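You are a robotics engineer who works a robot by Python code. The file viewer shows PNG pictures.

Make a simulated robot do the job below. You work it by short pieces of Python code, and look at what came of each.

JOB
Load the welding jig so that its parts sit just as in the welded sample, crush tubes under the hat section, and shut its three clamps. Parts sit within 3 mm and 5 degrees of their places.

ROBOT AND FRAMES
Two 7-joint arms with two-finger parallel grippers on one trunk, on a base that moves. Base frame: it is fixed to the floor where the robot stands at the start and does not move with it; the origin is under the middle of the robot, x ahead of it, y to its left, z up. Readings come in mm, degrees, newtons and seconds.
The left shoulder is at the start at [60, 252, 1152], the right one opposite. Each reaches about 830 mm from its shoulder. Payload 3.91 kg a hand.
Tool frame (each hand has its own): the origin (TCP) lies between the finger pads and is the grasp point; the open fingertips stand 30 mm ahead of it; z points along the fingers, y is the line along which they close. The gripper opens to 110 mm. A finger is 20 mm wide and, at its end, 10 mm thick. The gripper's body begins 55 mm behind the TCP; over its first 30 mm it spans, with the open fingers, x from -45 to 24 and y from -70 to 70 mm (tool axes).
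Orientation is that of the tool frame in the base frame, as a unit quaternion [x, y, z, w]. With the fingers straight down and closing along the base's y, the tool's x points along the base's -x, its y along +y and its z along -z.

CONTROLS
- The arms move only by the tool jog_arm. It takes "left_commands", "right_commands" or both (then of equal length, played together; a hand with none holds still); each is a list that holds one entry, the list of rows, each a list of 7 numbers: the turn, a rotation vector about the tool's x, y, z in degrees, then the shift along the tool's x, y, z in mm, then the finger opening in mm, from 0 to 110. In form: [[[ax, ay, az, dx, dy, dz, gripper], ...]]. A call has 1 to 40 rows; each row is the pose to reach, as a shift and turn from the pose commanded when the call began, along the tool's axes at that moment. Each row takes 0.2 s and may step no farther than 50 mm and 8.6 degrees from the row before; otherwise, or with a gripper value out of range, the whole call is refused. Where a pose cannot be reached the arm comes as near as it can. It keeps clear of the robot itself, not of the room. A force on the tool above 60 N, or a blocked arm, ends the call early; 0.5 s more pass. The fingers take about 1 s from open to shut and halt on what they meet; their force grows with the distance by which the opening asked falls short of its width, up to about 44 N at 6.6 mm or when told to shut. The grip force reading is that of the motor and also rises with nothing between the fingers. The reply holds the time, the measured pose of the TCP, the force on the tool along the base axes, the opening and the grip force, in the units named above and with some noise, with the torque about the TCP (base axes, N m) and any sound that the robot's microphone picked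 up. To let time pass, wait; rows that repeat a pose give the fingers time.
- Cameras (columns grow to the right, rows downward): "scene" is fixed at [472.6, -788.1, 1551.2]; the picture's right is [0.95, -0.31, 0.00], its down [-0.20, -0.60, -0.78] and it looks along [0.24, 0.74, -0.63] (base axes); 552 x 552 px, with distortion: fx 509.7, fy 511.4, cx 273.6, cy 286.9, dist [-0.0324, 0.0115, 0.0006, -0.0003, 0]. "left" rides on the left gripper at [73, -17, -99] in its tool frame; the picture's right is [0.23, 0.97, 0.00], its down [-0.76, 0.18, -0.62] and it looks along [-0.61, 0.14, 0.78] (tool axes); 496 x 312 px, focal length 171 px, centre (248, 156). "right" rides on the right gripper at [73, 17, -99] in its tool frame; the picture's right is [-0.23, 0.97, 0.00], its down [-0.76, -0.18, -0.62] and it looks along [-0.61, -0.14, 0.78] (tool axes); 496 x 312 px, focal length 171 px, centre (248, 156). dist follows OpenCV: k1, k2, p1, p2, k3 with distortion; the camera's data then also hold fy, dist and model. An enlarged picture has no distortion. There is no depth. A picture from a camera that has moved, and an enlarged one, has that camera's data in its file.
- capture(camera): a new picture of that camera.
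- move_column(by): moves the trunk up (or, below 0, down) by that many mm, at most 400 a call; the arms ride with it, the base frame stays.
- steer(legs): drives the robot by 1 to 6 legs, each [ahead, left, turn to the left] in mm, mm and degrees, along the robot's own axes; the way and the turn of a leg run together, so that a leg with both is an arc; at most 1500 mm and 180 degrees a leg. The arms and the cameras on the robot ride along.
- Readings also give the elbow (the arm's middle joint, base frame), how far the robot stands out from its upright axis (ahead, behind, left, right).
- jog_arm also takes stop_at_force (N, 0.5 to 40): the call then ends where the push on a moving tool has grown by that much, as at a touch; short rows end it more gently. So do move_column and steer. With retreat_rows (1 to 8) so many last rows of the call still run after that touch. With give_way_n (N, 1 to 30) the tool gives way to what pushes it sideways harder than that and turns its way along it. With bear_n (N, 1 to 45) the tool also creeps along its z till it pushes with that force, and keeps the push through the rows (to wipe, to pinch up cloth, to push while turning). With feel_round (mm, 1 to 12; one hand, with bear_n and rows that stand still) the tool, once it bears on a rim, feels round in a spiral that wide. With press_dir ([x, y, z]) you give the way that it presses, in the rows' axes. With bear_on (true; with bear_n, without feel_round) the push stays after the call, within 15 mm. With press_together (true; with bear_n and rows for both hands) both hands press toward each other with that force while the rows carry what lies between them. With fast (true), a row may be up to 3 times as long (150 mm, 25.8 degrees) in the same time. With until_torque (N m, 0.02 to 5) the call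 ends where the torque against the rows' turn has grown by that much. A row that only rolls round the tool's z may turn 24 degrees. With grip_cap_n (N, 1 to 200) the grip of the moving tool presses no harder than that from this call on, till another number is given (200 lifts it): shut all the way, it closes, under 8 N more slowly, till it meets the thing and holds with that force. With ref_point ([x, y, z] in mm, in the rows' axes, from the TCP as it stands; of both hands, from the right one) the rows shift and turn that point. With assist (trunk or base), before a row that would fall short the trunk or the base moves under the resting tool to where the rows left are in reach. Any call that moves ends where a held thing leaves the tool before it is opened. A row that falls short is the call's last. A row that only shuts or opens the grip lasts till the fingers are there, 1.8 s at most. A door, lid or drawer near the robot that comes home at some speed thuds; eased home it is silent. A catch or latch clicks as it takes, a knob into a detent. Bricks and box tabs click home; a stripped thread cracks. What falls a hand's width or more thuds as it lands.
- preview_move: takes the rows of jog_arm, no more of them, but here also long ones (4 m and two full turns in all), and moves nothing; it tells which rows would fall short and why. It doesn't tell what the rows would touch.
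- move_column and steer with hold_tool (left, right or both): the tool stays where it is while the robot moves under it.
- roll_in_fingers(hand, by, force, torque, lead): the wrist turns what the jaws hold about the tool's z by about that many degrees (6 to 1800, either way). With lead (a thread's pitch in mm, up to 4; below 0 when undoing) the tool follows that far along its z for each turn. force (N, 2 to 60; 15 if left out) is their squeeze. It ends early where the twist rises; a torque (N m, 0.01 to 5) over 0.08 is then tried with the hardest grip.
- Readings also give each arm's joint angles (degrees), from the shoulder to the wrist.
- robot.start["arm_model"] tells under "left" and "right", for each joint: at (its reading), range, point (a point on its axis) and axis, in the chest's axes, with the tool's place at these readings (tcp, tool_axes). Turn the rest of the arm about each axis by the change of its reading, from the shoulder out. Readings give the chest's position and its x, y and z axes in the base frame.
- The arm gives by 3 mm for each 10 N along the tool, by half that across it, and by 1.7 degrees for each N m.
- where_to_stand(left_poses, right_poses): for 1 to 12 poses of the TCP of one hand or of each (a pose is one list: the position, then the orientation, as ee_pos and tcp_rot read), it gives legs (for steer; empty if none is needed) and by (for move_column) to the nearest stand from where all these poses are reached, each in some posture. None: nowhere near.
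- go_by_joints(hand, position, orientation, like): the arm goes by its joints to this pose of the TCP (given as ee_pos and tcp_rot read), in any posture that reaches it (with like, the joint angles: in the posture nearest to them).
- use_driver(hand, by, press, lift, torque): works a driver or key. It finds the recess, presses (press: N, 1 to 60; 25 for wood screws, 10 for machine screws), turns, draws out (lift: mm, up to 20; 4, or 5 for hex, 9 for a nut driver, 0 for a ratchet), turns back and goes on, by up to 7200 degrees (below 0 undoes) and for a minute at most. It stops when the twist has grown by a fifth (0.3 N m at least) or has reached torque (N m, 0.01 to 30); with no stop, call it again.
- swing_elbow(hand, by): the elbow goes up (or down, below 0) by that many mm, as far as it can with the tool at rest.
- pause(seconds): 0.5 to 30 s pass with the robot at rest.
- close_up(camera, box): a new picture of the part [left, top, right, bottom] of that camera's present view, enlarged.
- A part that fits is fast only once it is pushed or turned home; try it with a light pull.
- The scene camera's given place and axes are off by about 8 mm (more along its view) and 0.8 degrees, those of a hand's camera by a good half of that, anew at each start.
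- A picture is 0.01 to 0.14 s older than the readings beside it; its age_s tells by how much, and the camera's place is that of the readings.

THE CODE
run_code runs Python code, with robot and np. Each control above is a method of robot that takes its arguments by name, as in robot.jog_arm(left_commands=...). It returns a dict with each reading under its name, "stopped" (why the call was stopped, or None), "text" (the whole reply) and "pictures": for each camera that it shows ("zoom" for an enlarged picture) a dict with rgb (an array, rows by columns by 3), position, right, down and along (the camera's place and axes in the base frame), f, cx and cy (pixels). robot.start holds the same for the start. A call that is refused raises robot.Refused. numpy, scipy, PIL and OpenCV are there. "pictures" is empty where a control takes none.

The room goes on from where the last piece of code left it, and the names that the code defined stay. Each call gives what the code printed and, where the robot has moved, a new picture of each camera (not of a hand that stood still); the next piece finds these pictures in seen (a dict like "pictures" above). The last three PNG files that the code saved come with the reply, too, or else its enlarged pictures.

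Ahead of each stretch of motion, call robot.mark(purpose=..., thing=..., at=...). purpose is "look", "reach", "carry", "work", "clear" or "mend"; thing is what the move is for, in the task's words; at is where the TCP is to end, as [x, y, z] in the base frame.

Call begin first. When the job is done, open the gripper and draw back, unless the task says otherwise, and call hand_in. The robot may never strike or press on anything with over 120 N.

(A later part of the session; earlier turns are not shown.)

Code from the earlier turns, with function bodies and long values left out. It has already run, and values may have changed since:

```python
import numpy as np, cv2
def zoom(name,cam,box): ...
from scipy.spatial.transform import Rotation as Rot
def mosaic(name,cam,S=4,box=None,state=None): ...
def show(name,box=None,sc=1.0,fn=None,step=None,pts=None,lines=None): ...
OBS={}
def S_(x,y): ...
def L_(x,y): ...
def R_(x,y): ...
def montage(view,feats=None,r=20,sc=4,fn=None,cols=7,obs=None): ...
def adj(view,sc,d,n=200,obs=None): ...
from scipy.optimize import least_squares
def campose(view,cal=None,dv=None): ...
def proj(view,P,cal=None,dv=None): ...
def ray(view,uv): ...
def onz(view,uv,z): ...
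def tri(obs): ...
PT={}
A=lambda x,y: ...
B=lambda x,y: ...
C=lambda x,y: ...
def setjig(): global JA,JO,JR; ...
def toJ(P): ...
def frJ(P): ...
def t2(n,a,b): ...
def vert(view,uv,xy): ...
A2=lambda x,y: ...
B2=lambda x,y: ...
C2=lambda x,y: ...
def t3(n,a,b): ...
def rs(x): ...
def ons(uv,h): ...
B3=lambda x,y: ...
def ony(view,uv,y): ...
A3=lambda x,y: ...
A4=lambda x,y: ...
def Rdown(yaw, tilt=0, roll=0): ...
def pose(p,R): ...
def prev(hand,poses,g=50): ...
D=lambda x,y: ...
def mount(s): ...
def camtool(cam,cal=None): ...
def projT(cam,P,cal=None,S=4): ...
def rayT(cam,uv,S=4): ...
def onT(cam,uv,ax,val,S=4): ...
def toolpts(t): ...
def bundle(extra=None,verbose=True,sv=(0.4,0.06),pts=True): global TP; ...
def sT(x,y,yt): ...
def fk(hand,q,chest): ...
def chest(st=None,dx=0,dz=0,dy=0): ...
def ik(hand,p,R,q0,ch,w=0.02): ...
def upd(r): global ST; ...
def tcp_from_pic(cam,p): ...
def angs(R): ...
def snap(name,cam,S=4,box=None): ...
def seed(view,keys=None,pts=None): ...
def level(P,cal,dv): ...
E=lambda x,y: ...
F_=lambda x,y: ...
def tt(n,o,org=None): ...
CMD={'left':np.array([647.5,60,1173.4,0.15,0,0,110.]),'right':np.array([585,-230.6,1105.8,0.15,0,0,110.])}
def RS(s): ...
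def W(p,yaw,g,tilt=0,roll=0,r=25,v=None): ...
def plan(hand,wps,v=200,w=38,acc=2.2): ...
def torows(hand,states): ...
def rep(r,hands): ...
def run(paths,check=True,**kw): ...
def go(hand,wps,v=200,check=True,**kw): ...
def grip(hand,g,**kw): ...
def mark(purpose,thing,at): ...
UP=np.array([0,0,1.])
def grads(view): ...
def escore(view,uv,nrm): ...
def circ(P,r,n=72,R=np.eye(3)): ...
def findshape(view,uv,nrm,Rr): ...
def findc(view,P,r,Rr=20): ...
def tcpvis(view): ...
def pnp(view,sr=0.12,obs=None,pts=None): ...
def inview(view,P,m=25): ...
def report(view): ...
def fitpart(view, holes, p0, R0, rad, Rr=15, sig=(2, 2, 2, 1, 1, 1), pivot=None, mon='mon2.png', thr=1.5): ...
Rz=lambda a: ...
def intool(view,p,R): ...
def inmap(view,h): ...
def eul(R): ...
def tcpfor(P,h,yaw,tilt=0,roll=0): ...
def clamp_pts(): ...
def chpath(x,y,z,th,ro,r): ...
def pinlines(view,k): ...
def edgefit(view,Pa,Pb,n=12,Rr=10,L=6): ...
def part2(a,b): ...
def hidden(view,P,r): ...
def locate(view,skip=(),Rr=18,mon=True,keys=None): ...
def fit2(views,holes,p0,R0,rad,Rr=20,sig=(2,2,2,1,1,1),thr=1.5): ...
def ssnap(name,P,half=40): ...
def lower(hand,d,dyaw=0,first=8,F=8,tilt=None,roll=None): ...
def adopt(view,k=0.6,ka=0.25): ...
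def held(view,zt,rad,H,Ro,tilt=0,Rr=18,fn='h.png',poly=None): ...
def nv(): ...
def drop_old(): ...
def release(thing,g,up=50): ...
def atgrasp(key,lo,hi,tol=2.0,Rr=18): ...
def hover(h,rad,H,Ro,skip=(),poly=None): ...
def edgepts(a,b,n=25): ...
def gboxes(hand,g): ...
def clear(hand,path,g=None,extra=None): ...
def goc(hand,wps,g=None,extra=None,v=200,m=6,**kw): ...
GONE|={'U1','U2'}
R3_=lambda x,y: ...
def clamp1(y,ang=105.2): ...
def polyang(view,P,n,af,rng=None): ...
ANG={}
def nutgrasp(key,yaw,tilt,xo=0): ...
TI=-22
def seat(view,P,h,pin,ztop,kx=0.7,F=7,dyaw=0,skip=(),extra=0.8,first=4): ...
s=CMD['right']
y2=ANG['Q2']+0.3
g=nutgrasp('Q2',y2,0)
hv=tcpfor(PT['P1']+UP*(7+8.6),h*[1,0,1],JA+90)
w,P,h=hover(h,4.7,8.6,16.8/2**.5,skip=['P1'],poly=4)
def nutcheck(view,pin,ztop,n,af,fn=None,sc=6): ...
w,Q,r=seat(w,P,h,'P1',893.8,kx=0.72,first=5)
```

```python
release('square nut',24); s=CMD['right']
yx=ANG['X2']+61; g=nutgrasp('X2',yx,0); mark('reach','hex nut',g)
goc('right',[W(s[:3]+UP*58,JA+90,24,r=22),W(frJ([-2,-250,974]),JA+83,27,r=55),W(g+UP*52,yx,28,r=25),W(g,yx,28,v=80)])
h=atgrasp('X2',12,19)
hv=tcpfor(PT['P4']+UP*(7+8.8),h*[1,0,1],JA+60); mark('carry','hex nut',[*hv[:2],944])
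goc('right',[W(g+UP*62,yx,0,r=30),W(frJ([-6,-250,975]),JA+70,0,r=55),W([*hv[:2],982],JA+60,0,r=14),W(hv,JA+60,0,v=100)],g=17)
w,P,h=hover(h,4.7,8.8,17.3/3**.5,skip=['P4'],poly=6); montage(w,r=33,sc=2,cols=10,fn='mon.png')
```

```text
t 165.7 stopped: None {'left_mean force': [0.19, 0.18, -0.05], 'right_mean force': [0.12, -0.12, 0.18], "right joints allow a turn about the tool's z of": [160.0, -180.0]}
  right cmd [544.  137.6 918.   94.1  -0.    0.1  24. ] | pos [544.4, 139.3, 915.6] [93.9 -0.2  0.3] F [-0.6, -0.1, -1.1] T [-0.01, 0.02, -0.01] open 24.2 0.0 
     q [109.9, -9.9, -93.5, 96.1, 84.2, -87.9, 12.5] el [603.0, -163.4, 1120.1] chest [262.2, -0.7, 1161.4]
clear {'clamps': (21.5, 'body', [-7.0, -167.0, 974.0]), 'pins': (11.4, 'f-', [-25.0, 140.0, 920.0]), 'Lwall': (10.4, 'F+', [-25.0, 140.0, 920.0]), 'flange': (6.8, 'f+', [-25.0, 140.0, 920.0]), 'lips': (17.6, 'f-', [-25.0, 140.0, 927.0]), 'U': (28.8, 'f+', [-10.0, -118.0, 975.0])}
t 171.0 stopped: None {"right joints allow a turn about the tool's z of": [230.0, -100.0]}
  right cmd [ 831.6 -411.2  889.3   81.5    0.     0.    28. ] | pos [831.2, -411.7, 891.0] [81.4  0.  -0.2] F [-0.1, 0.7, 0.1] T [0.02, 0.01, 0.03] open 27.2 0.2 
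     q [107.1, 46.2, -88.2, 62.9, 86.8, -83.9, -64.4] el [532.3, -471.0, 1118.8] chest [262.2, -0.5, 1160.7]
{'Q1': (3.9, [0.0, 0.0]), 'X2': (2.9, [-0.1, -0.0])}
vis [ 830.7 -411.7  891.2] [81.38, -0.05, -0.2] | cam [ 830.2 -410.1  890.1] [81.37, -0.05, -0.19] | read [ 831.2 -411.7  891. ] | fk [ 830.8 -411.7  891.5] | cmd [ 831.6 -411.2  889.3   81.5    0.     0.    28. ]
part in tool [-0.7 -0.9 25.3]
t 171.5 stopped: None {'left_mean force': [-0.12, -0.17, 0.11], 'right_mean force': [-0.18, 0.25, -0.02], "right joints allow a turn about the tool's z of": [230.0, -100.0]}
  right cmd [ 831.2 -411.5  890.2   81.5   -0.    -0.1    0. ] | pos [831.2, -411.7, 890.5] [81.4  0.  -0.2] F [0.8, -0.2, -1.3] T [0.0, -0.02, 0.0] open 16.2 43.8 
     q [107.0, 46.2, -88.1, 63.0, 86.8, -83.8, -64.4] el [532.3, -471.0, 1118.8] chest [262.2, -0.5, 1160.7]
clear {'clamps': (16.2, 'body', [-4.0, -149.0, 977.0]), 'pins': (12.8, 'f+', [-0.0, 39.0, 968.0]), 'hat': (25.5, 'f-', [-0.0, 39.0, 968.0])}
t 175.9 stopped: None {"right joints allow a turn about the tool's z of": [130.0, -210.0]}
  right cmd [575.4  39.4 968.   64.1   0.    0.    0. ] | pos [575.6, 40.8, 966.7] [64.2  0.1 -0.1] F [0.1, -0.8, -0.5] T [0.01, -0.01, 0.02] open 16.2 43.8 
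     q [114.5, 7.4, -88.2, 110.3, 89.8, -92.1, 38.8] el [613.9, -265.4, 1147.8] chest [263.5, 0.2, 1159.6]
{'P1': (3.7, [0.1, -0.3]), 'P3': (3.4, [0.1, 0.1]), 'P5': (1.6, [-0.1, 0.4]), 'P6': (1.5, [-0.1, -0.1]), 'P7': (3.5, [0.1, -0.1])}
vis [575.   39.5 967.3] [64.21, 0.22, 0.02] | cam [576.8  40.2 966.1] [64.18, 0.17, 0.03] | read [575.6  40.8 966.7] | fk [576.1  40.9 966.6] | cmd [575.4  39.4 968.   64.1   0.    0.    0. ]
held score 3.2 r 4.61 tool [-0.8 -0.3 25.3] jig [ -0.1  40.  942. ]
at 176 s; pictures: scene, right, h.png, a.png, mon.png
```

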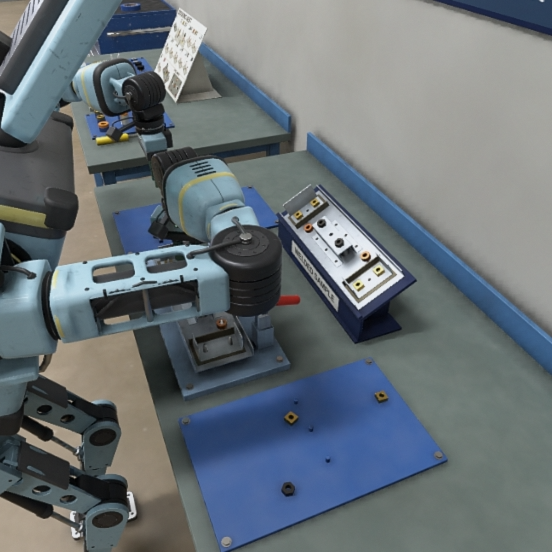

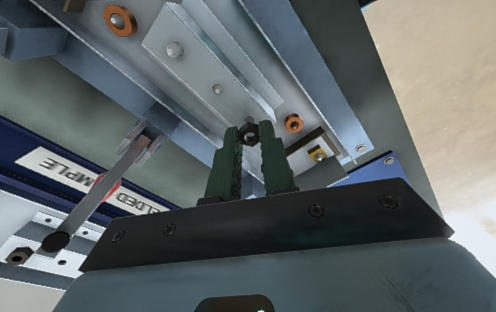

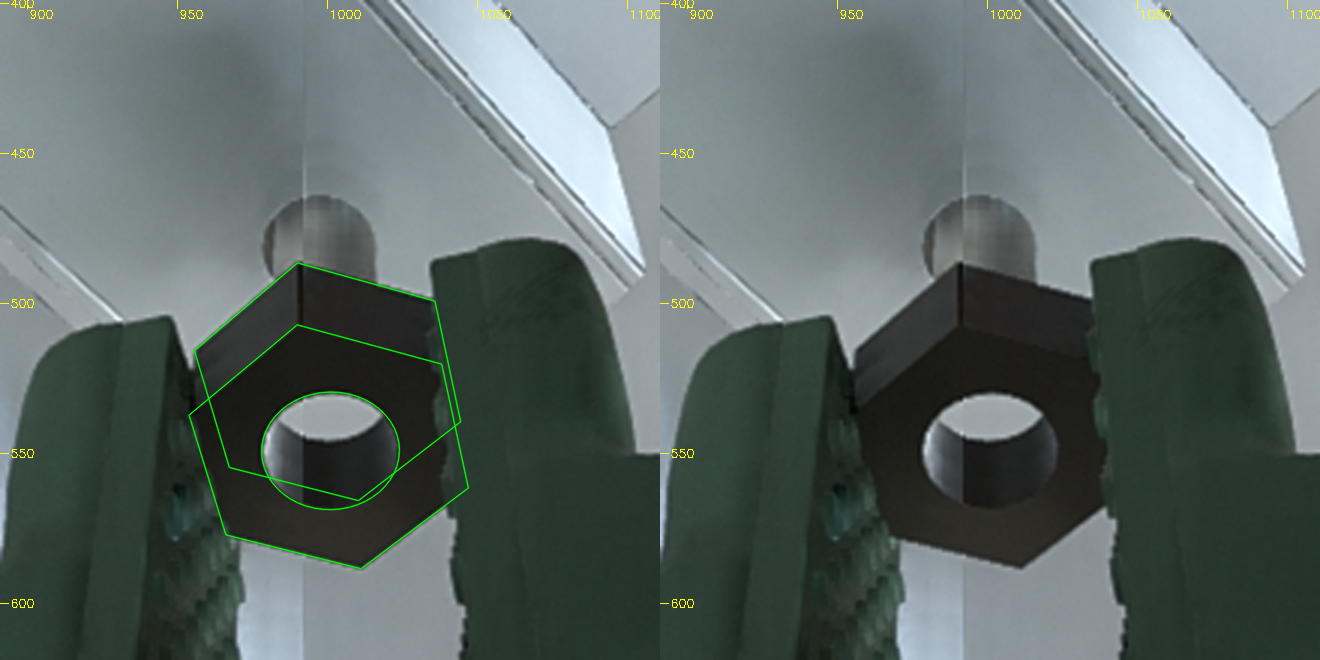

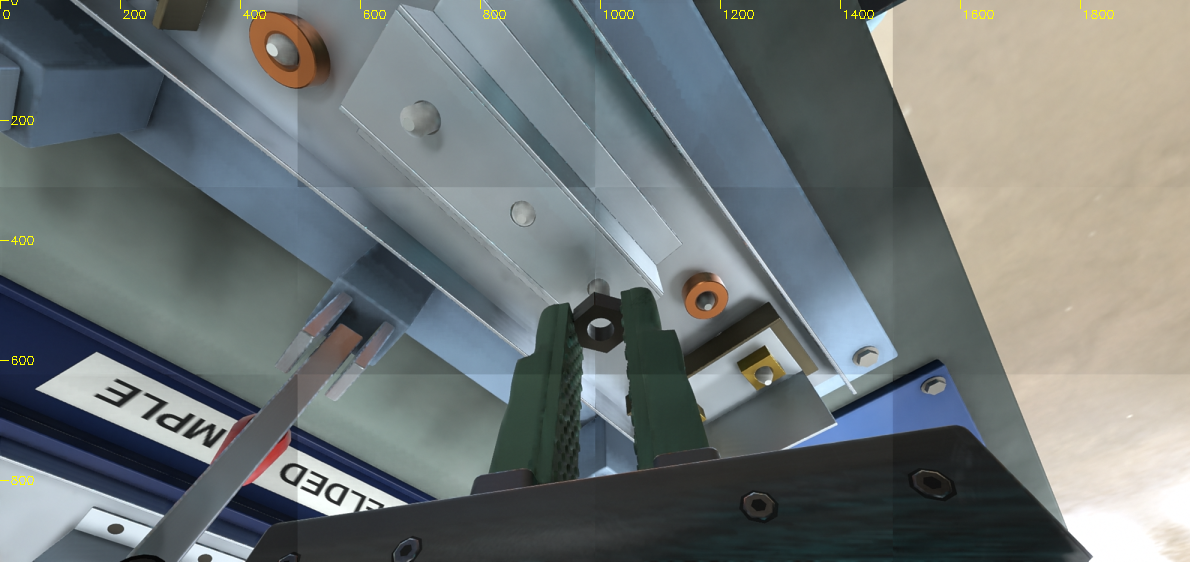

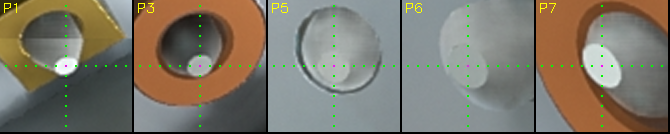

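```python
nutcheck(w,'P1',893.8,4,16.8)
obj=np.array([[-24,140,14.8],[24,140,14.8],[-24,-140,14.8],[24,-140,14.8],[0,0,32],[0,40,41],[0,-40,41],[-25,86,11.7],[25,-86,11.7]])
s=least_squares(rs,[880,20,940,0,-0.5,0]); SR=Rot.from_rotvec(s.x[3:]).as_matrix(); SO=s.x[:3]; print(s.fun)
G_=lambda x,y:[1880+x/5,1290+y/5]
hexa=[]
for ps in([(640,778),(758,688),(876,712),(880,824),(762,912),(642,886)],[(118,200),(232,114),(340,132),(341,236),(231,318),(120,300)]):
    q=np.array([ons(G_(*a),41) for a in ps]); d=q-q.mean(0); a=(np.degrees(np.arctan2(d[:,1],d[:,0]))+30)%60-30; print(q.mean(0),a); hexa.append(a.mean())
assert max(np.abs(hexa))<2
w,Q,r=seat(w,P,h,'P4',919.9)
```

```text
P1 R32 score 3.0 angle 1.0 af 17.1 off [-0.2 -0.4  0. ]
[ 0.2  0.8  0.1 -0.3  0.5 -0.3  0.3  0.7 -0.1 -0.4  0.   0.6 -0.3 -0.6 -0.1 -0.6 -0.6  0. ]
[  0.  -40.4  41. ] [ 0.2  0.2  0.6 -0.8  0.7 -0.4]
[ 0.1 39.6 41. ] [ 0.7  0.1  1.2 -0.9  1.3  0.7]
t 177.8 stopped: None {"right joints allow a turn about the tool's z of": [130.0, -210.0]}
  right cmd [575.2  39.5 944.6  64.1   0.1   0.    0. ] | pos [576.3, 41.1, 944.4] [64.3  0.1 -0.1] F [-0.1, 0.9, 0.8] T [0.03, 0.01, 0.01] open 16.2 44.4 
     q [112.4, 7.5, -90.2, 110.1, 87.1, -90.6, 38.5] el [616.4, -266.4, 1132.6] chest [263.4, 0.4, 1159.7]
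{'P1': (3.8, [-0.1, -0.1]), 'P3': (3.3, [-0.0, 0.3]), 'P4': (1.7, [-0.1, 0.1]), 'P5': (1.7, [0.5, -0.9]), 'P6': (1.8, [-0.1, 0.3]), 'P7': (3.4, [-0.2, 0.1])}
vis [575.5  39.6 945.1] [64.25, 0.13, 0.09] | cam [575.   39.8 943.4] [64.23, 0.08, 0.01] | read [576.3  41.1 944.4] | fk [576.8  41.1 944.4] | cmd [575.2  39.5 944.6  64.1   0.1   0.    0. ]
part top now [  0.5  40.  919.8] want [-0. 40.] 919.9
at 178 s; pictures: scene, right, a.png
```

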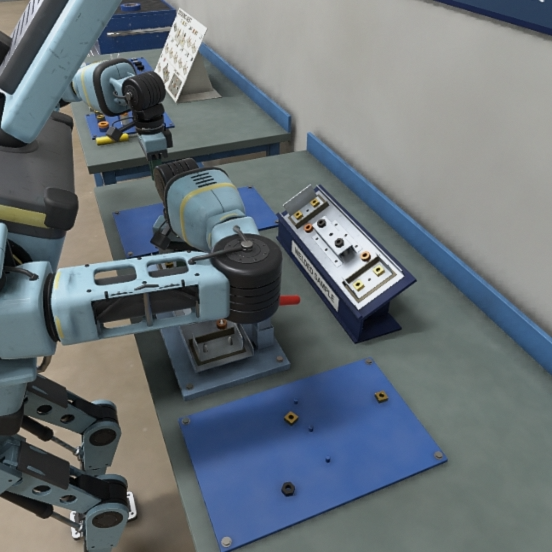

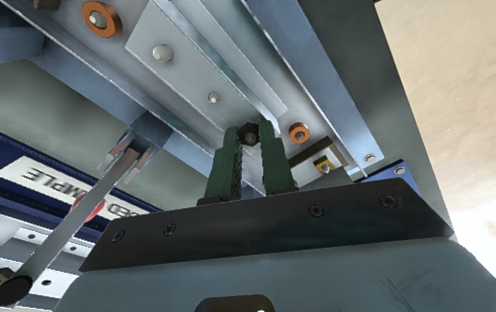

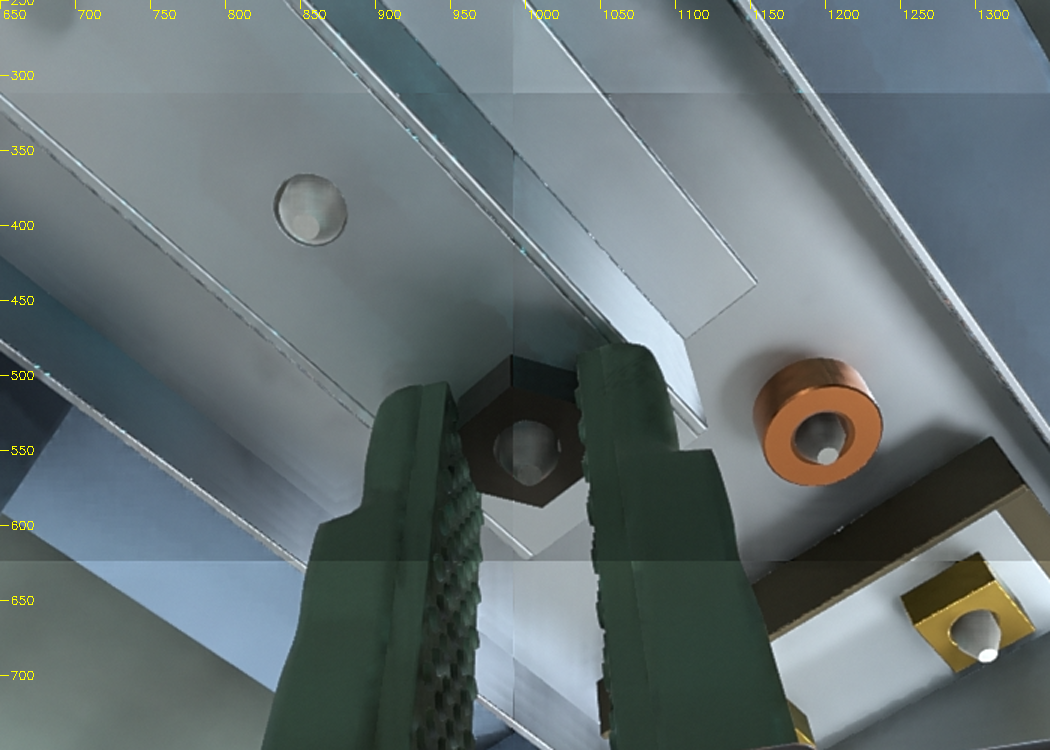

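```python
release('hex nut',26,30); s=CMD['right']
yx=ANG['X1']; g=nutgrasp('X1',yx,0); mark('reach','hex nut',g)
goc('right',[W(s[:3]+UP*34,JA+60,26,r=15),W(frJ([-4,-240,972]),JA+53,28,r=55),W(g+UP*54,yx,28,r=26),W(g,yx,28,v=80)])
def atgrasp(key,lo,hi,tol=2.2):
    w=nv(); snap(w,'right'); locate(w,mon=False)
    pt,Rt=tcpvis(w); h=Rt.inv().apply(PT[key]-pt); print('part in tool',h)
    assert key in OBS[w] and abs(h[1])<tol and np.linalg.norm(pt-CMD['right'][:3])<3.5
    adopt(w,0.5)
    r=grip('right',0); assert lo<r['right_opening']<hi
    GONE.add(key); return h
h=atgrasp('X1',12,19)
hv=tcpfor(PT['P6']+UP*(7+8.8),h*[1,0,1],JA+60); mark('carry','hex nut',[*hv[:2],944])
goc('right',[W(g+UP*62,yx,0,r=30),W(frJ([-4,-240,975]),JA+54,0,r=55),W([*hv[:2],980],JA+60,0,r=14),W(hv,JA+60,0,v=100)],g=17)
w,P,h=hover(h,4.7,8.8,17.3/3**.5,skip=['P6'],poly=6); montage(w,r=33,sc=2,cols=10,fn='mon.png')
nutcheck(w,'P4',919.9,6,17.3)
```

```text
t 178.3 stopped: None {'left_mean force': [-0.06, -0.23, -0.05], 'right_mean force': [-0.03, -0.34, 0.65], "right joints allow a turn about the tool's z of": [130.0, -210.0]}
  right cmd [575.2  39.5 944.6  64.1   0.1   0.   26. ] | pos [575.6, 40.3, 943.3] [64.3  0.3 -0. ] F [-0.1, -0.3, -0.7] T [0.02, -0.02, -0.01] open 26.4 0.0 
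     q [112.3, 7.5, -90.3, 110.1, 87.0, -90.5, 38.5] el [616.4, -266.4, 1132.6] chest [263.6, 0.4, 1159.6]
clear {'clamps': (15.0, 'body', [-3.0, -122.0, 975.0]), 'pins': (12.6, 'f+', [-1.0, 38.0, 959.0]), 'hat': (4.2, 'f-', [-0.0, 40.0, 947.0]), 'U': (29.4, 'f+', [-3.0, -169.0, 974.0])}
t 182.5 stopped: None {"right joints allow a turn about the tool's z of": [190.0, -150.0]}
  right cmd [ 622.9 -429.9  889.3   52.5    0.     0.    28. ] | pos [622.4, -429.4, 889.0] [52.8 -0.2 -0.1] F [0.3, 0.9, 0.1] T [-0.03, -0.01, 0.01] open 26.4 0.1 
     q [100.1, 81.7, -86.9, 115.6, 82.9, -80.3, -18.1] el [359.1, -576.4, 1133.2] chest [261.2, 0.3, 1162.0]
{'X1': (3.0, [-0.0, 0.0])}
vis [ 621.8 -429.8  889.8] [52.68, -0.01, -0.06] | cam [ 620.2 -430.3  888.8] [52.68, 0.01, -0.07] | read [ 622.4 -429.4  889. ] | fk [ 621.3 -429.6  889.2] | cmd [ 622.9 -429.9  889.3   52.5    0.     0.    28. ]
part in tool [-0.6 -0.9 23.9]
t 183.0 stopped: None {'left_mean force': [0.05, 0.03, 0.06], 'right_mean force': [0.1, -0.11, 0.23], "right joints allow a turn about the tool's z of": [190.0, -150.0]}
  right cmd [ 622.3 -429.8  889.5   52.5   -0.    -0.     0. ] | pos [622.4, -429.5, 889.0] [52.8 -0.2 -0.1] F [0.5, -1.1, 0.6] T [-0.02, -0.01, 0.0] open 16.2 44.0 
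     q [100.1, 81.7, -86.9, 115.6, 82.9, -80.3, -18.1] el [359.1, -576.4, 1133.2] chest [261.1, 0.4, 1162.0]
clear {'clamps': (14.6, 'body', [-2.0, -128.0, 978.0]), 'pins': (11.8, 'f-', [-0.0, -41.0, 967.0]), 'hat': (24.1, 'f-', [-0.0, -41.0, 967.0])}
t 186.6 stopped: None {"right joints allow a turn about the tool's z of": [130.0, -200.0]}
  right cmd [581.2 -40.3 966.6  64.1   0.    0.    0. ] | pos [582.5, -38.7, 964.8] [64.  0. -0.] F [-0.4, 0.0, -0.6] T [0.01, -0.01, 0.05] open 16.2 43.9 
     q [113.6, 21.7, -87.9, 120.7, 89.3, -92.0, 35.0] el [602.2, -343.8, 1145.0] chest [261.9, 0.3, 1160.4]
{'P3': (3.6, [-0.3, -0.2]), 'P4': (2.9, [0.2, 0.2]), 'P7': (3.0, [0.3, -0.2]), 'P9': (1.8, [-0.2, 0.1])}
vis [582.1 -39.5 965.5] [64.18, -0.09, 0.03] | cam [582.3 -40.2 965. ] [64.2, -0.11, -0.0] | read [582.5 -38.7 964.8] | fk [582.3 -38.1 964.2] | cmd [581.2 -40.3 966.6  64.1   0.    0.    0. ]
held score 3.0 r 4.61 tool [-0.6 -0.3 23.9] jig [  1.3 -39.4 941.6]
P4 R35 score 2.7 angle 1.0 af 17.0 off [0.2 0.1 0. ]
at 187 s; pictures: scene, right, h.png, a.png, mon.png
```

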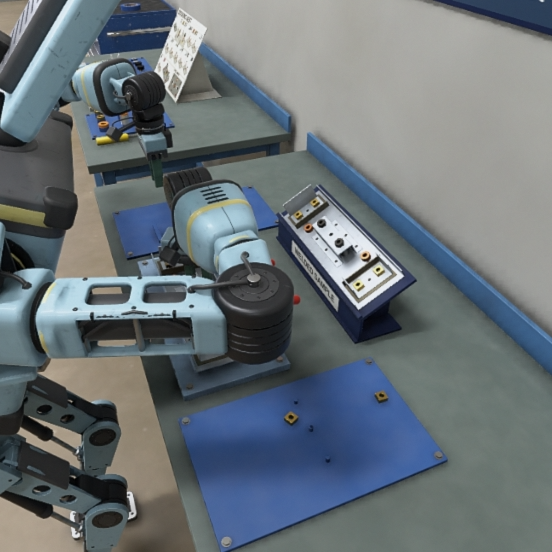

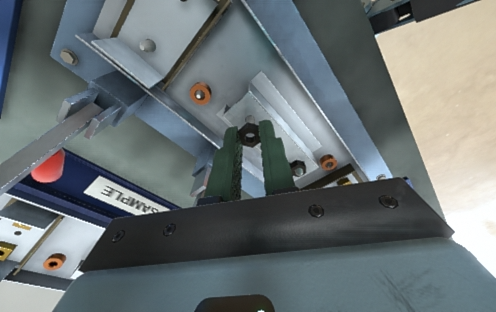

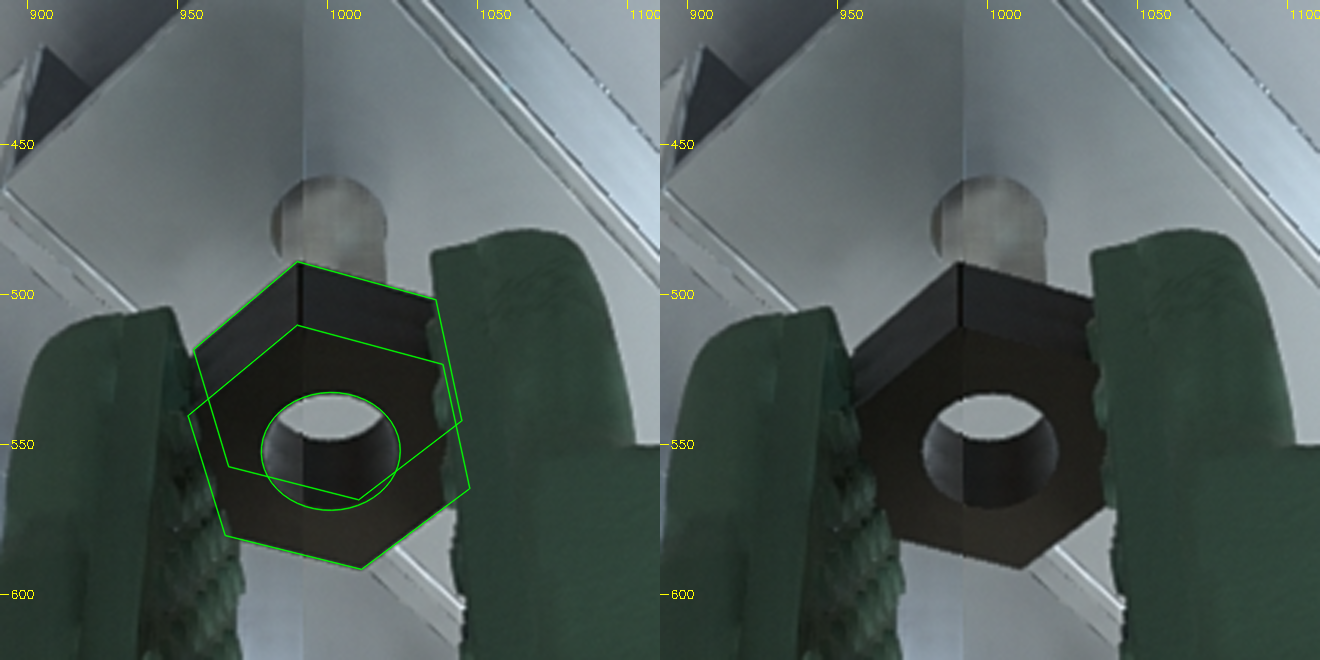

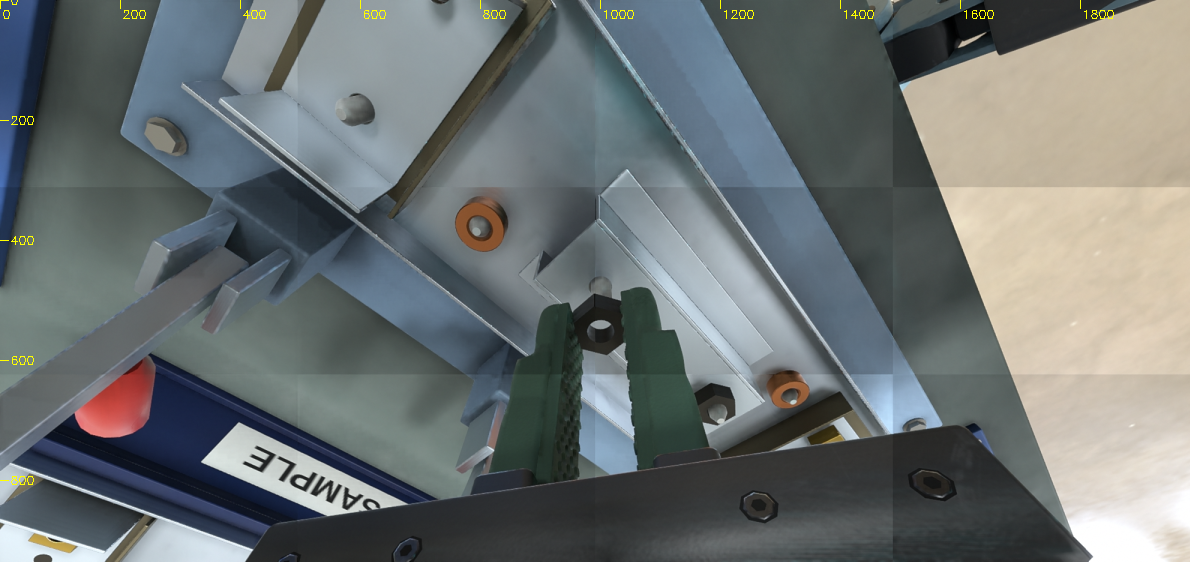

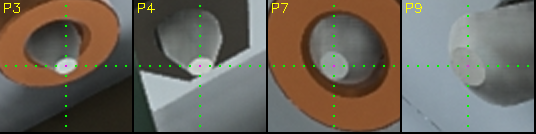

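```python
w,Q,r=seat(w,P,h,'P6',919.9,dyaw=-0.4)
```

```text
t 188.5 stopped: None {"right joints allow a turn about the tool's z of": [140.0, -200.0]}
  right cmd [580.8 -40.3 943.4  63.7  -0.    0.    0. ] | pos [581.9, -39.9, 943.2] [63.6 -0.2 -0. ] F [0.1, 0.3, -0.4] T [-0.04, 0.0, 0.01] open 16.2 43.8 
     q [111.4, 22.0, -89.7, 121.0, 86.2, -90.7, 35.4] el [598.6, -347.3, 1133.4] chest [261.9, 0.5, 1160.4]
{'P3': (3.6, [-0.1, 0.0]), 'P6': (2.2, [0.0, -0.2]), 'P7': (3.1, [0.3, 0.4]), 'P9': (1.4, [-0.2, -0.1])}
vis [581.  -40.8 943.9] [63.7, -0.11, 0.01] | cam [581.3 -40.1 941.9] [63.73, -0.12, -0.04] | read [581.9 -39.9 943.2] | fk [581.1 -39.1 942.9] | cmd [580.8 -40.3 943.4  63.7  -0.    0.    0. ]
part top now [  0.1 -40.6 920. ] want [ -0. -40.] 919.9
at 189 s; pictures: scene, right, a.png
```

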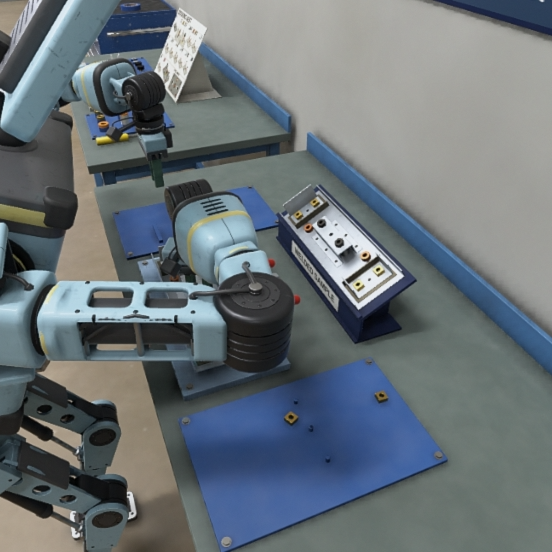

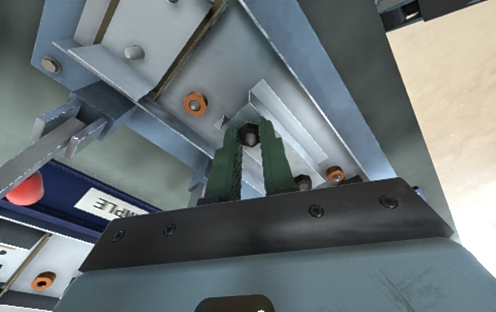

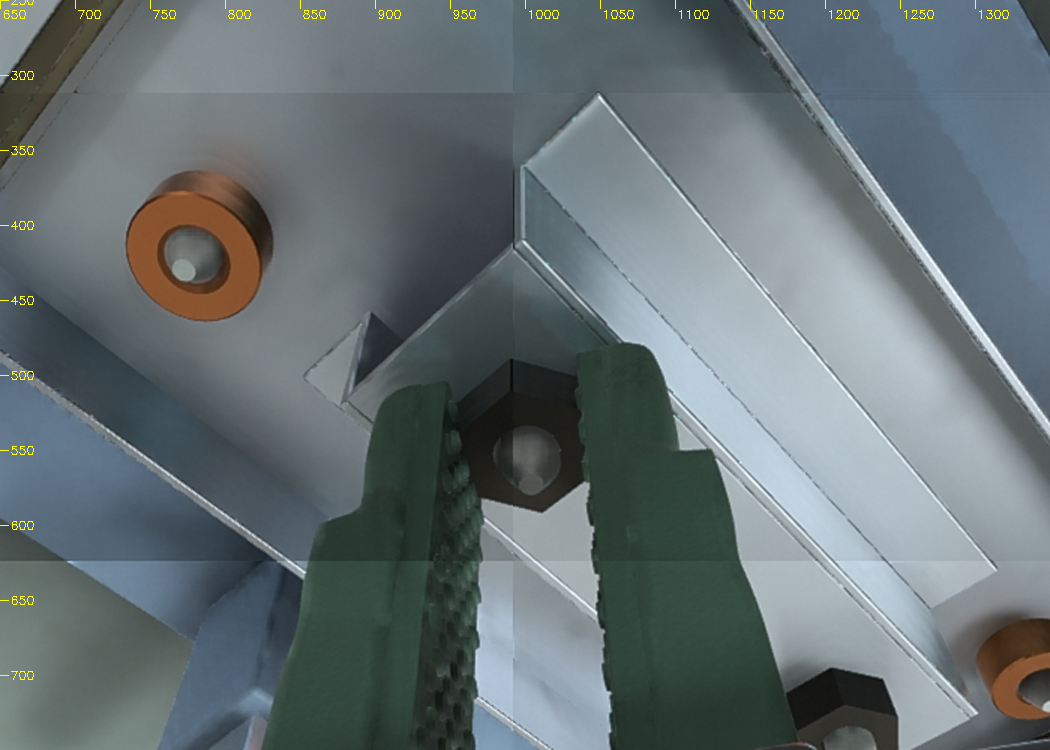

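```python
release('hex nut',26,30); s=CMD['right']
yq=ANG['Q1']+.2; g=nutgrasp('Q1',yq,0,1.5); mark('reach','square nut',g)
goc('right',[W(s[:3]+UP*32,JA+59.6,26,r=14),W(frJ([-6,-225,968]),JA+38,27,r=45),W(g+UP*54,yq,27,r=26),W(g,yq,27,v=80)])
h=atgrasp('Q1',12,19)
hv=tcpfor(PT['P8']+UP*(9+8.6),h*[1,0,1],JA); mark('carry','square nut',[*hv[:2],917.5])
goc('right',[W(g+UP*62,yq,0,r=28),W(frJ([-8,-215,964]),JA+8,0,r=40),W([*hv[:2],964],JA,0,r=14),W(hv,JA,0,v=100)],g=17)
w,P,h=hover(h,4.7,8.6,16.8/2**.5,skip=['P8'],poly=4); montage(w,r=33,sc=2,cols=10,fn='mon.png')
nutcheck(w,'P6',919.9,6,17.3)
```

```text
t 189.1 stopped: None {'left_mean force': [0.29, 0.27, -0.1], 'right_mean force': [-0.02, 0.18, -0.15], "right joints allow a turn about the tool's z of": [140.0, -200.0]}
  right cmd [580.8 -40.3 943.4  63.7  -0.    0.   26. ] | pos [582.0, -39.9, 943.1] [63.6 -0.2 -0. ] F [0.1, 0.2, 0.1] T [-0.03, 0.0, -0.01] open 26.3 0.0 
     q [111.4, 22.0, -89.7, 121.0, 86.2, -90.7, 35.4] el [598.6, -347.3, 1133.4] chest [261.9, 0.5, 1160.4]
clear {'clamps': (16.6, 'body', [-3.0, -122.0, 972.0]), 'pins': (12.4, 'f+', [-1.0, -44.0, 963.0]), 'hat': (3.0, 'f+', [-1.0, -41.0, 946.0]), 'U': (26.5, 'f+', [-4.0, -169.0, 970.0]), 'pegs': (9.8, 'f-', [69.0, -319.0, 889.0])}
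t 192.3 stopped: None {"right joints allow a turn about the tool's z of": [150.0, -190.0]}
  right cmd [ 670.5 -313.   889.3   28.9    0.     0.    27. ] | pos [669.9, -311.6, 888.8] [28.7  0.2 -0.1] F [-0.3, 0.2, -0.3] T [0.02, 0.0, 0.01] open 26.3 0.0 
     q [105.6, 62.3, -90.9, 113.6, 82.1, -83.3, 23.2] el [459.3, -533.2, 1122.6] chest [262.0, 0.5, 1160.0]
{'Q1': (3.4, [-0.0, 0.0])}
vis [ 670.2 -312.   889.4] [28.68, 0.26, 0.05] | cam [ 669.3 -311.5  889. ] [28.68, 0.27, 0.03] | read [ 669.9 -311.6  888.8] | fk [ 670.1 -310.8  889.2] | cmd [ 670.5 -313.   889.3   28.9    0.     0.    27. ]
part in tool [ 1.7 -1.1 23.7]
t 192.8 stopped: None {'left_mean force': [-0.28, -0.16, 0.2], 'right_mean force': [0.09, 0.14, 0.07], "right joints allow a turn about the tool's z of": [150.0, -190.0]}
  right cmd [ 670.3 -312.5  889.4   28.9    0.1    0.     0. ] | pos [669.7, -311.6, 888.8] [28.7 -0.1  0.4] F [0.0, -0.3, 0.4] T [0.0, 0.0, 0.01] open 15.7 43.8 
     q [105.6, 62.5, -91.0, 114.0, 81.5, -83.2, 23.5] el [460.7, -531.6, 1121.4] chest [262.0, 0.5, 1160.0]
clear {'pins': (13.0, 'f-', [-22.0, -140.0, 942.0]), 'flange': (24.6, 'f-', [-22.0, -140.0, 942.0]), 'lips': (16.2, 'f+', [-22.0, -140.0, 942.0]), 'U': (7.7, 'f-', [-22.0, -140.0, 942.0]), 'pegs': (15.2, 'f-', [69.0, -318.0, 895.0])}
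t 195.4 stopped: None {"right joints allow a turn about the tool's z of": [80.0, -260.0]}
  right cmd [ 566.3 -141.   942.1    4.1    0.     0.     0. ] | pos [565.6, -139.6, 942.9] [ 4.1 -0.1  0.2] F [0.7, 0.7, -0.3] T [-0.02, 0.04, 0.0] open 15.7 43.8 
     q [110.7, 41.1, -89.3, 134.0, 85.8, -91.1, 88.8] el [550.6, -447.2, 1130.3] chest [262.0, 0.4, 1159.9]
{'P5': (2.7, [-0.1, -0.1]), 'P6': (2.5, [0.0, 0.2]), 'P7': (3.2, [0.4, -0.3]), 'P9': (2.3, [-0.3, 0.2])}
vis [ 564.8 -140.5  942.9] [4.06, -0.05, 0.36] | cam [ 564.6 -139.8  942.6] [4.06, -0.06, 0.33] | read [ 565.6 -139.6  942.9] | fk [ 564.8 -140.1  941.5] | cmd [ 566.3 -141.   942.1    4.1    0.     0.     0. ]
held score 2.6 r 4.79 tool [ 1.2 -0.2 23.7] jig [ -24.9 -139.7  919.2]
P6 R38 score 2.9 angle -0.5 af 17.3 off [ 0.2 -0.6  0. ]
at 195 s; pictures: scene, right, h.png, a.png, mon.png
```

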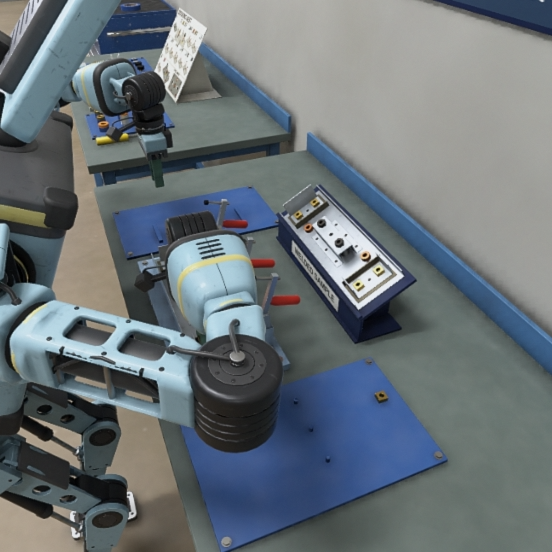

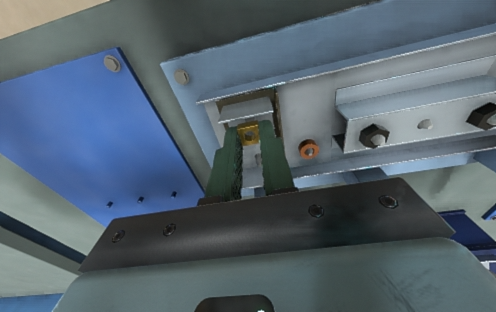

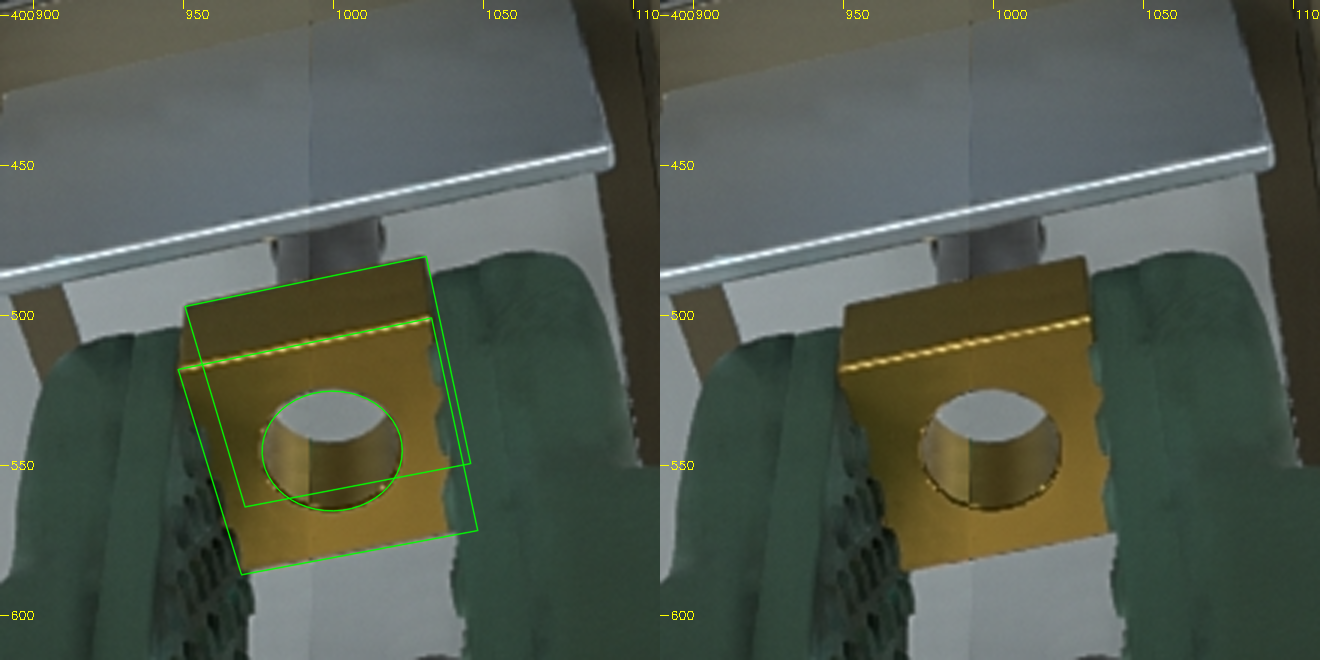

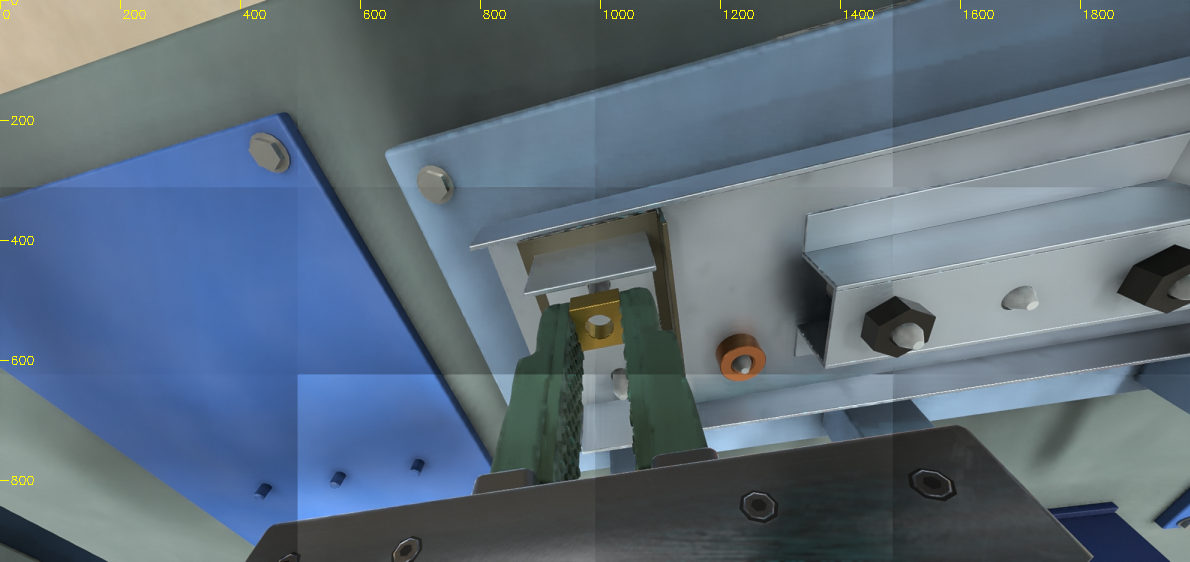

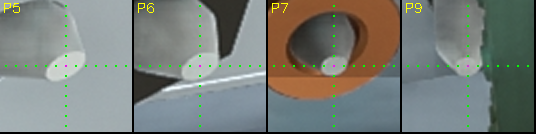

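```python
w,Q,r=seat(w,P,h,'P8',893.7,first=6)
```

```text
t 197.3 stopped: None {"right joints allow a turn about the tool's z of": [80.0, -260.0]}
  right cmd [ 566.1 -140.8  916.3    4.1   -0.     0.1    0. ] | pos [567.1, -140.3, 917.2] [ 4.1 -0.1  0.2] F [-1.1, -1.8, 6.0] T [-0.01, 0.04, 0.02] open 15.7 44.0 
     q [107.8, 41.2, -91.4, 133.2, 81.4, -89.6, 88.1] el [549.9, -449.1, 1115.9] chest [261.7, 0.5, 1160.0]
{'P5': (2.7, [-0.1, -0.0]), 'P6': (2.8, [0.3, -0.1]), 'P7': (3.4, [-0.1, -0.1]), 'P8': (2.3, [-0.1, 0.2])}
vis [ 566.3 -141.1  917.7] [4.17, -0.12, 0.33] | cam [ 566.5 -141.7  915.8] [4.12, -0.11, 0.27] | read [ 567.1 -140.3  917.2] | fk [ 566.5 -140.8  916.9] | cmd [ 566.1 -140.8  916.3    4.1   -0.     0.1    0. ]
part top now [ -23.5 -140.4  894. ] want [ -24.  -139.9] 893.7
at 197 s; pictures: scene, right, a.png
```

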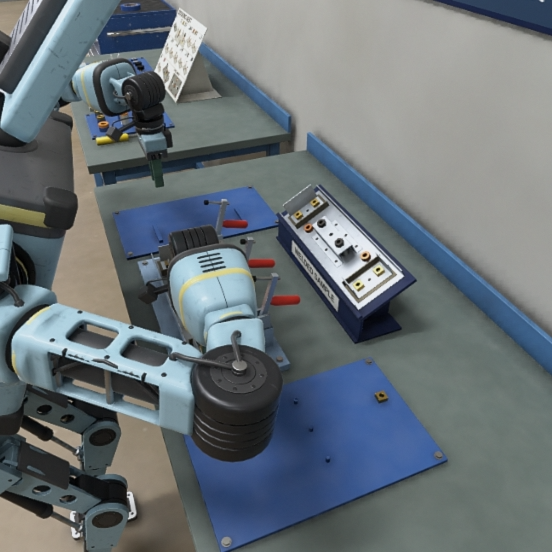

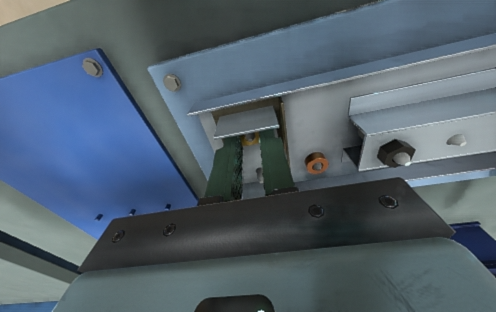

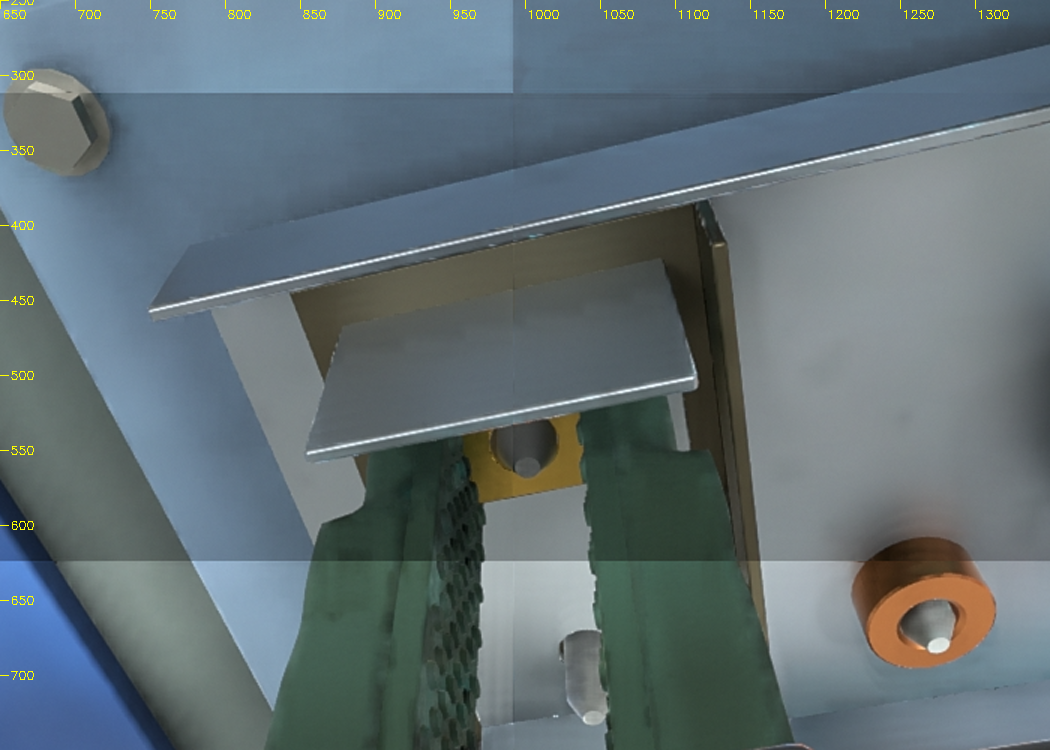

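```python
release('square nut',24,45); s=CMD['right']
yq=ANG['Q4']; TI=-11; g=nutgrasp('Q4',yq,TI,0.5); mark('reach','square nut',g)
goc('right',[W(s[:3]+UP*48+[1,0,0],JA,24,r=16),W(frJ([14,-248,962]),JA,27,tilt=-4,r=45),W(g+UP*52,yq,27,tilt=TI,r=26),W(g,yq,27,tilt=TI,v=80)])
h=atgrasp('Q4',12,19)
hv=tcpfor(PT['P9']+UP*(9+8.6),h*[1,0,1],JA,TI); mark('carry','square nut',[*hv[:2],918])
goc('right',[W(g+UP*56,yq,0,tilt=TI,r=28),W(frJ([16,-250,964]),JA,0,tilt=TI,r=50),W([hv[0]-2,hv[1],964],JA,0,tilt=TI,r=14),W(hv,JA,0,tilt=TI,v=100)],g=17)
w,P,h=hover(h,4.7,8.6,16.8/2**.5,skip=['P9'],poly=4); montage(w,r=33,sc=2,cols=10,fn='mon.png')
nutcheck(w,'P8',893.8,4,16.8)
```

```text
t 198.3 stopped: None {'left_mean force': [0.26, 0.16, 0.02], 'right_mean force': [0.0, 0.33, -0.16], "right joints allow a turn about the tool's z of": [80.0, -260.0]}
  right cmd [ 566.1 -140.8  916.3    4.1   -0.     0.1   24. ] | pos [567.2, -140.4, 917.2] [ 4.1 -0.1  0.2] F [-0.2, 0.4, 0.7] T [-0.02, 0.01, -0.04] open 23.6 0.0 
     q [107.8, 41.2, -91.3, 133.3, 81.4, -89.6, 88.1] el [549.9, -449.1, 1115.9] chest [262.0, 0.5, 1159.9]
clear {'pins': (11.8, 'f-', [-22.0, -140.0, 918.0]), 'flange': (21.5, 'f+', [-22.0, -140.0, 918.0]), 'lips': (5.2, 'f+', [-22.0, -140.0, 924.0]), 'U': (6.9, 'F-', [-22.0, -140.0, 918.0])}
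t 201.9 stopped: None {"right joints allow a turn about the tool's z of": [140.0, -200.0]}
  right cmd [ 826.7 -320.5  890.4    1.5  -11.     0.    27. ] | pos [829.1, -321.1, 889.9] [  1.6 -11.    0.2] F [0.1, -1.0, -0.6] T [0.01, 0.01, -0.03] open 26.5 0.1 
     q [106.0, 47.1, -88.4, 82.5, 77.9, -75.0, 35.3] el [525.0, -473.2, 1111.4] chest [262.1, 0.4, 1159.9]
{'Q4': (3.7, [0.0, -0.0])}
vis [ 827.4 -320.7  890.4] [1.54, -11.0, 0.17] | cam [ 827.3 -321.6  890.4] [1.53, -11.0, 0.18] | read [ 829.1 -321.1  889.9] | fk [ 827.8 -320.   889.9] | cmd [ 826.7 -320.5  890.4    1.5  -11.     0.    27. ]
part in tool [ 0.3  0.4 25.1]
t 202.4 stopped: None {'left_mean force': [-0.06, 0.04, 0.14], 'right_mean force': [0.16, 0.13, -0.14], "right joints allow a turn about the tool's z of": [140.0, -200.0]}
  right cmd [ 827.  -320.6  890.4    1.5  -11.     0.     0. ] | pos [827.7, -320.1, 890.1] [  1.6 -11.    0.2] F [-0.5, -0.5, -1.1] T [-0.03, 0.0, -0.01] open 16.0 43.5 
     q [106.0, 47.2, -88.4, 82.8, 77.8, -75.0, 35.5] el [525.0, -473.2, 1111.4] chest [262.0, 0.5, 1159.9]
clear {'clamps': (15.1, 'box', [19.0, -140.0, 949.0]), 'pins': (13.8, 'f-', [19.0, -140.0, 943.0]), 'flange': (24.0, 'f-', [19.0, -140.0, 943.0]), 'lips': (16.0, 'f+', [19.0, -140.0, 943.0]), 'U': (4.8, 'f-', [19.0, -140.0, 943.0])}
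t 205.7 stopped: None {"right joints allow a turn about the tool's z of": [90.0, -260.0]}
  right cmd [ 608.  -138.1  943.1    4.1  -11.     0.     0. ] | pos [609.4, -138.5, 942.8] [  4.1 -11.    0.1] F [-0.3, 0.4, 0.3] T [0.03, 0.0, -0.01] open 16.0 44.2 
     q [109.8, 41.5, -89.2, 132.7, 74.1, -90.1, 87.1] el [549.0, -449.8, 1127.5] chest [261.8, 0.5, 1160.7]
{'P5': (2.7, [-0.1, 0.2]), 'P6': (2.4, [0.1, -0.1]), 'P7': (3.4, [0.2, -0.1]), 'P8': (2.3, [-0.2, -0.1])}
vis [ 607.6 -139.   942.5] [4.15, -11.01, 0.06] | cam [ 608.  -138.8  941.9] [4.22, -11.02, 0.07] | read [ 609.4 -138.5  942.8] | fk [ 608.  -138.6  941.6] | cmd [ 608.  -138.1  943.1    4.1  -11.     0.     0. ]
held score 2.8 r 4.7 tool [-0.7 -0.2 25.2] jig [  24.5 -141.1  917.9]
P8 R41 score 3.0 angle -0.5 af 17.1 off [ 0.3 -0.4  0. ]
at 206 s; pictures: scene, right, h.png, a.png, mon.png
```

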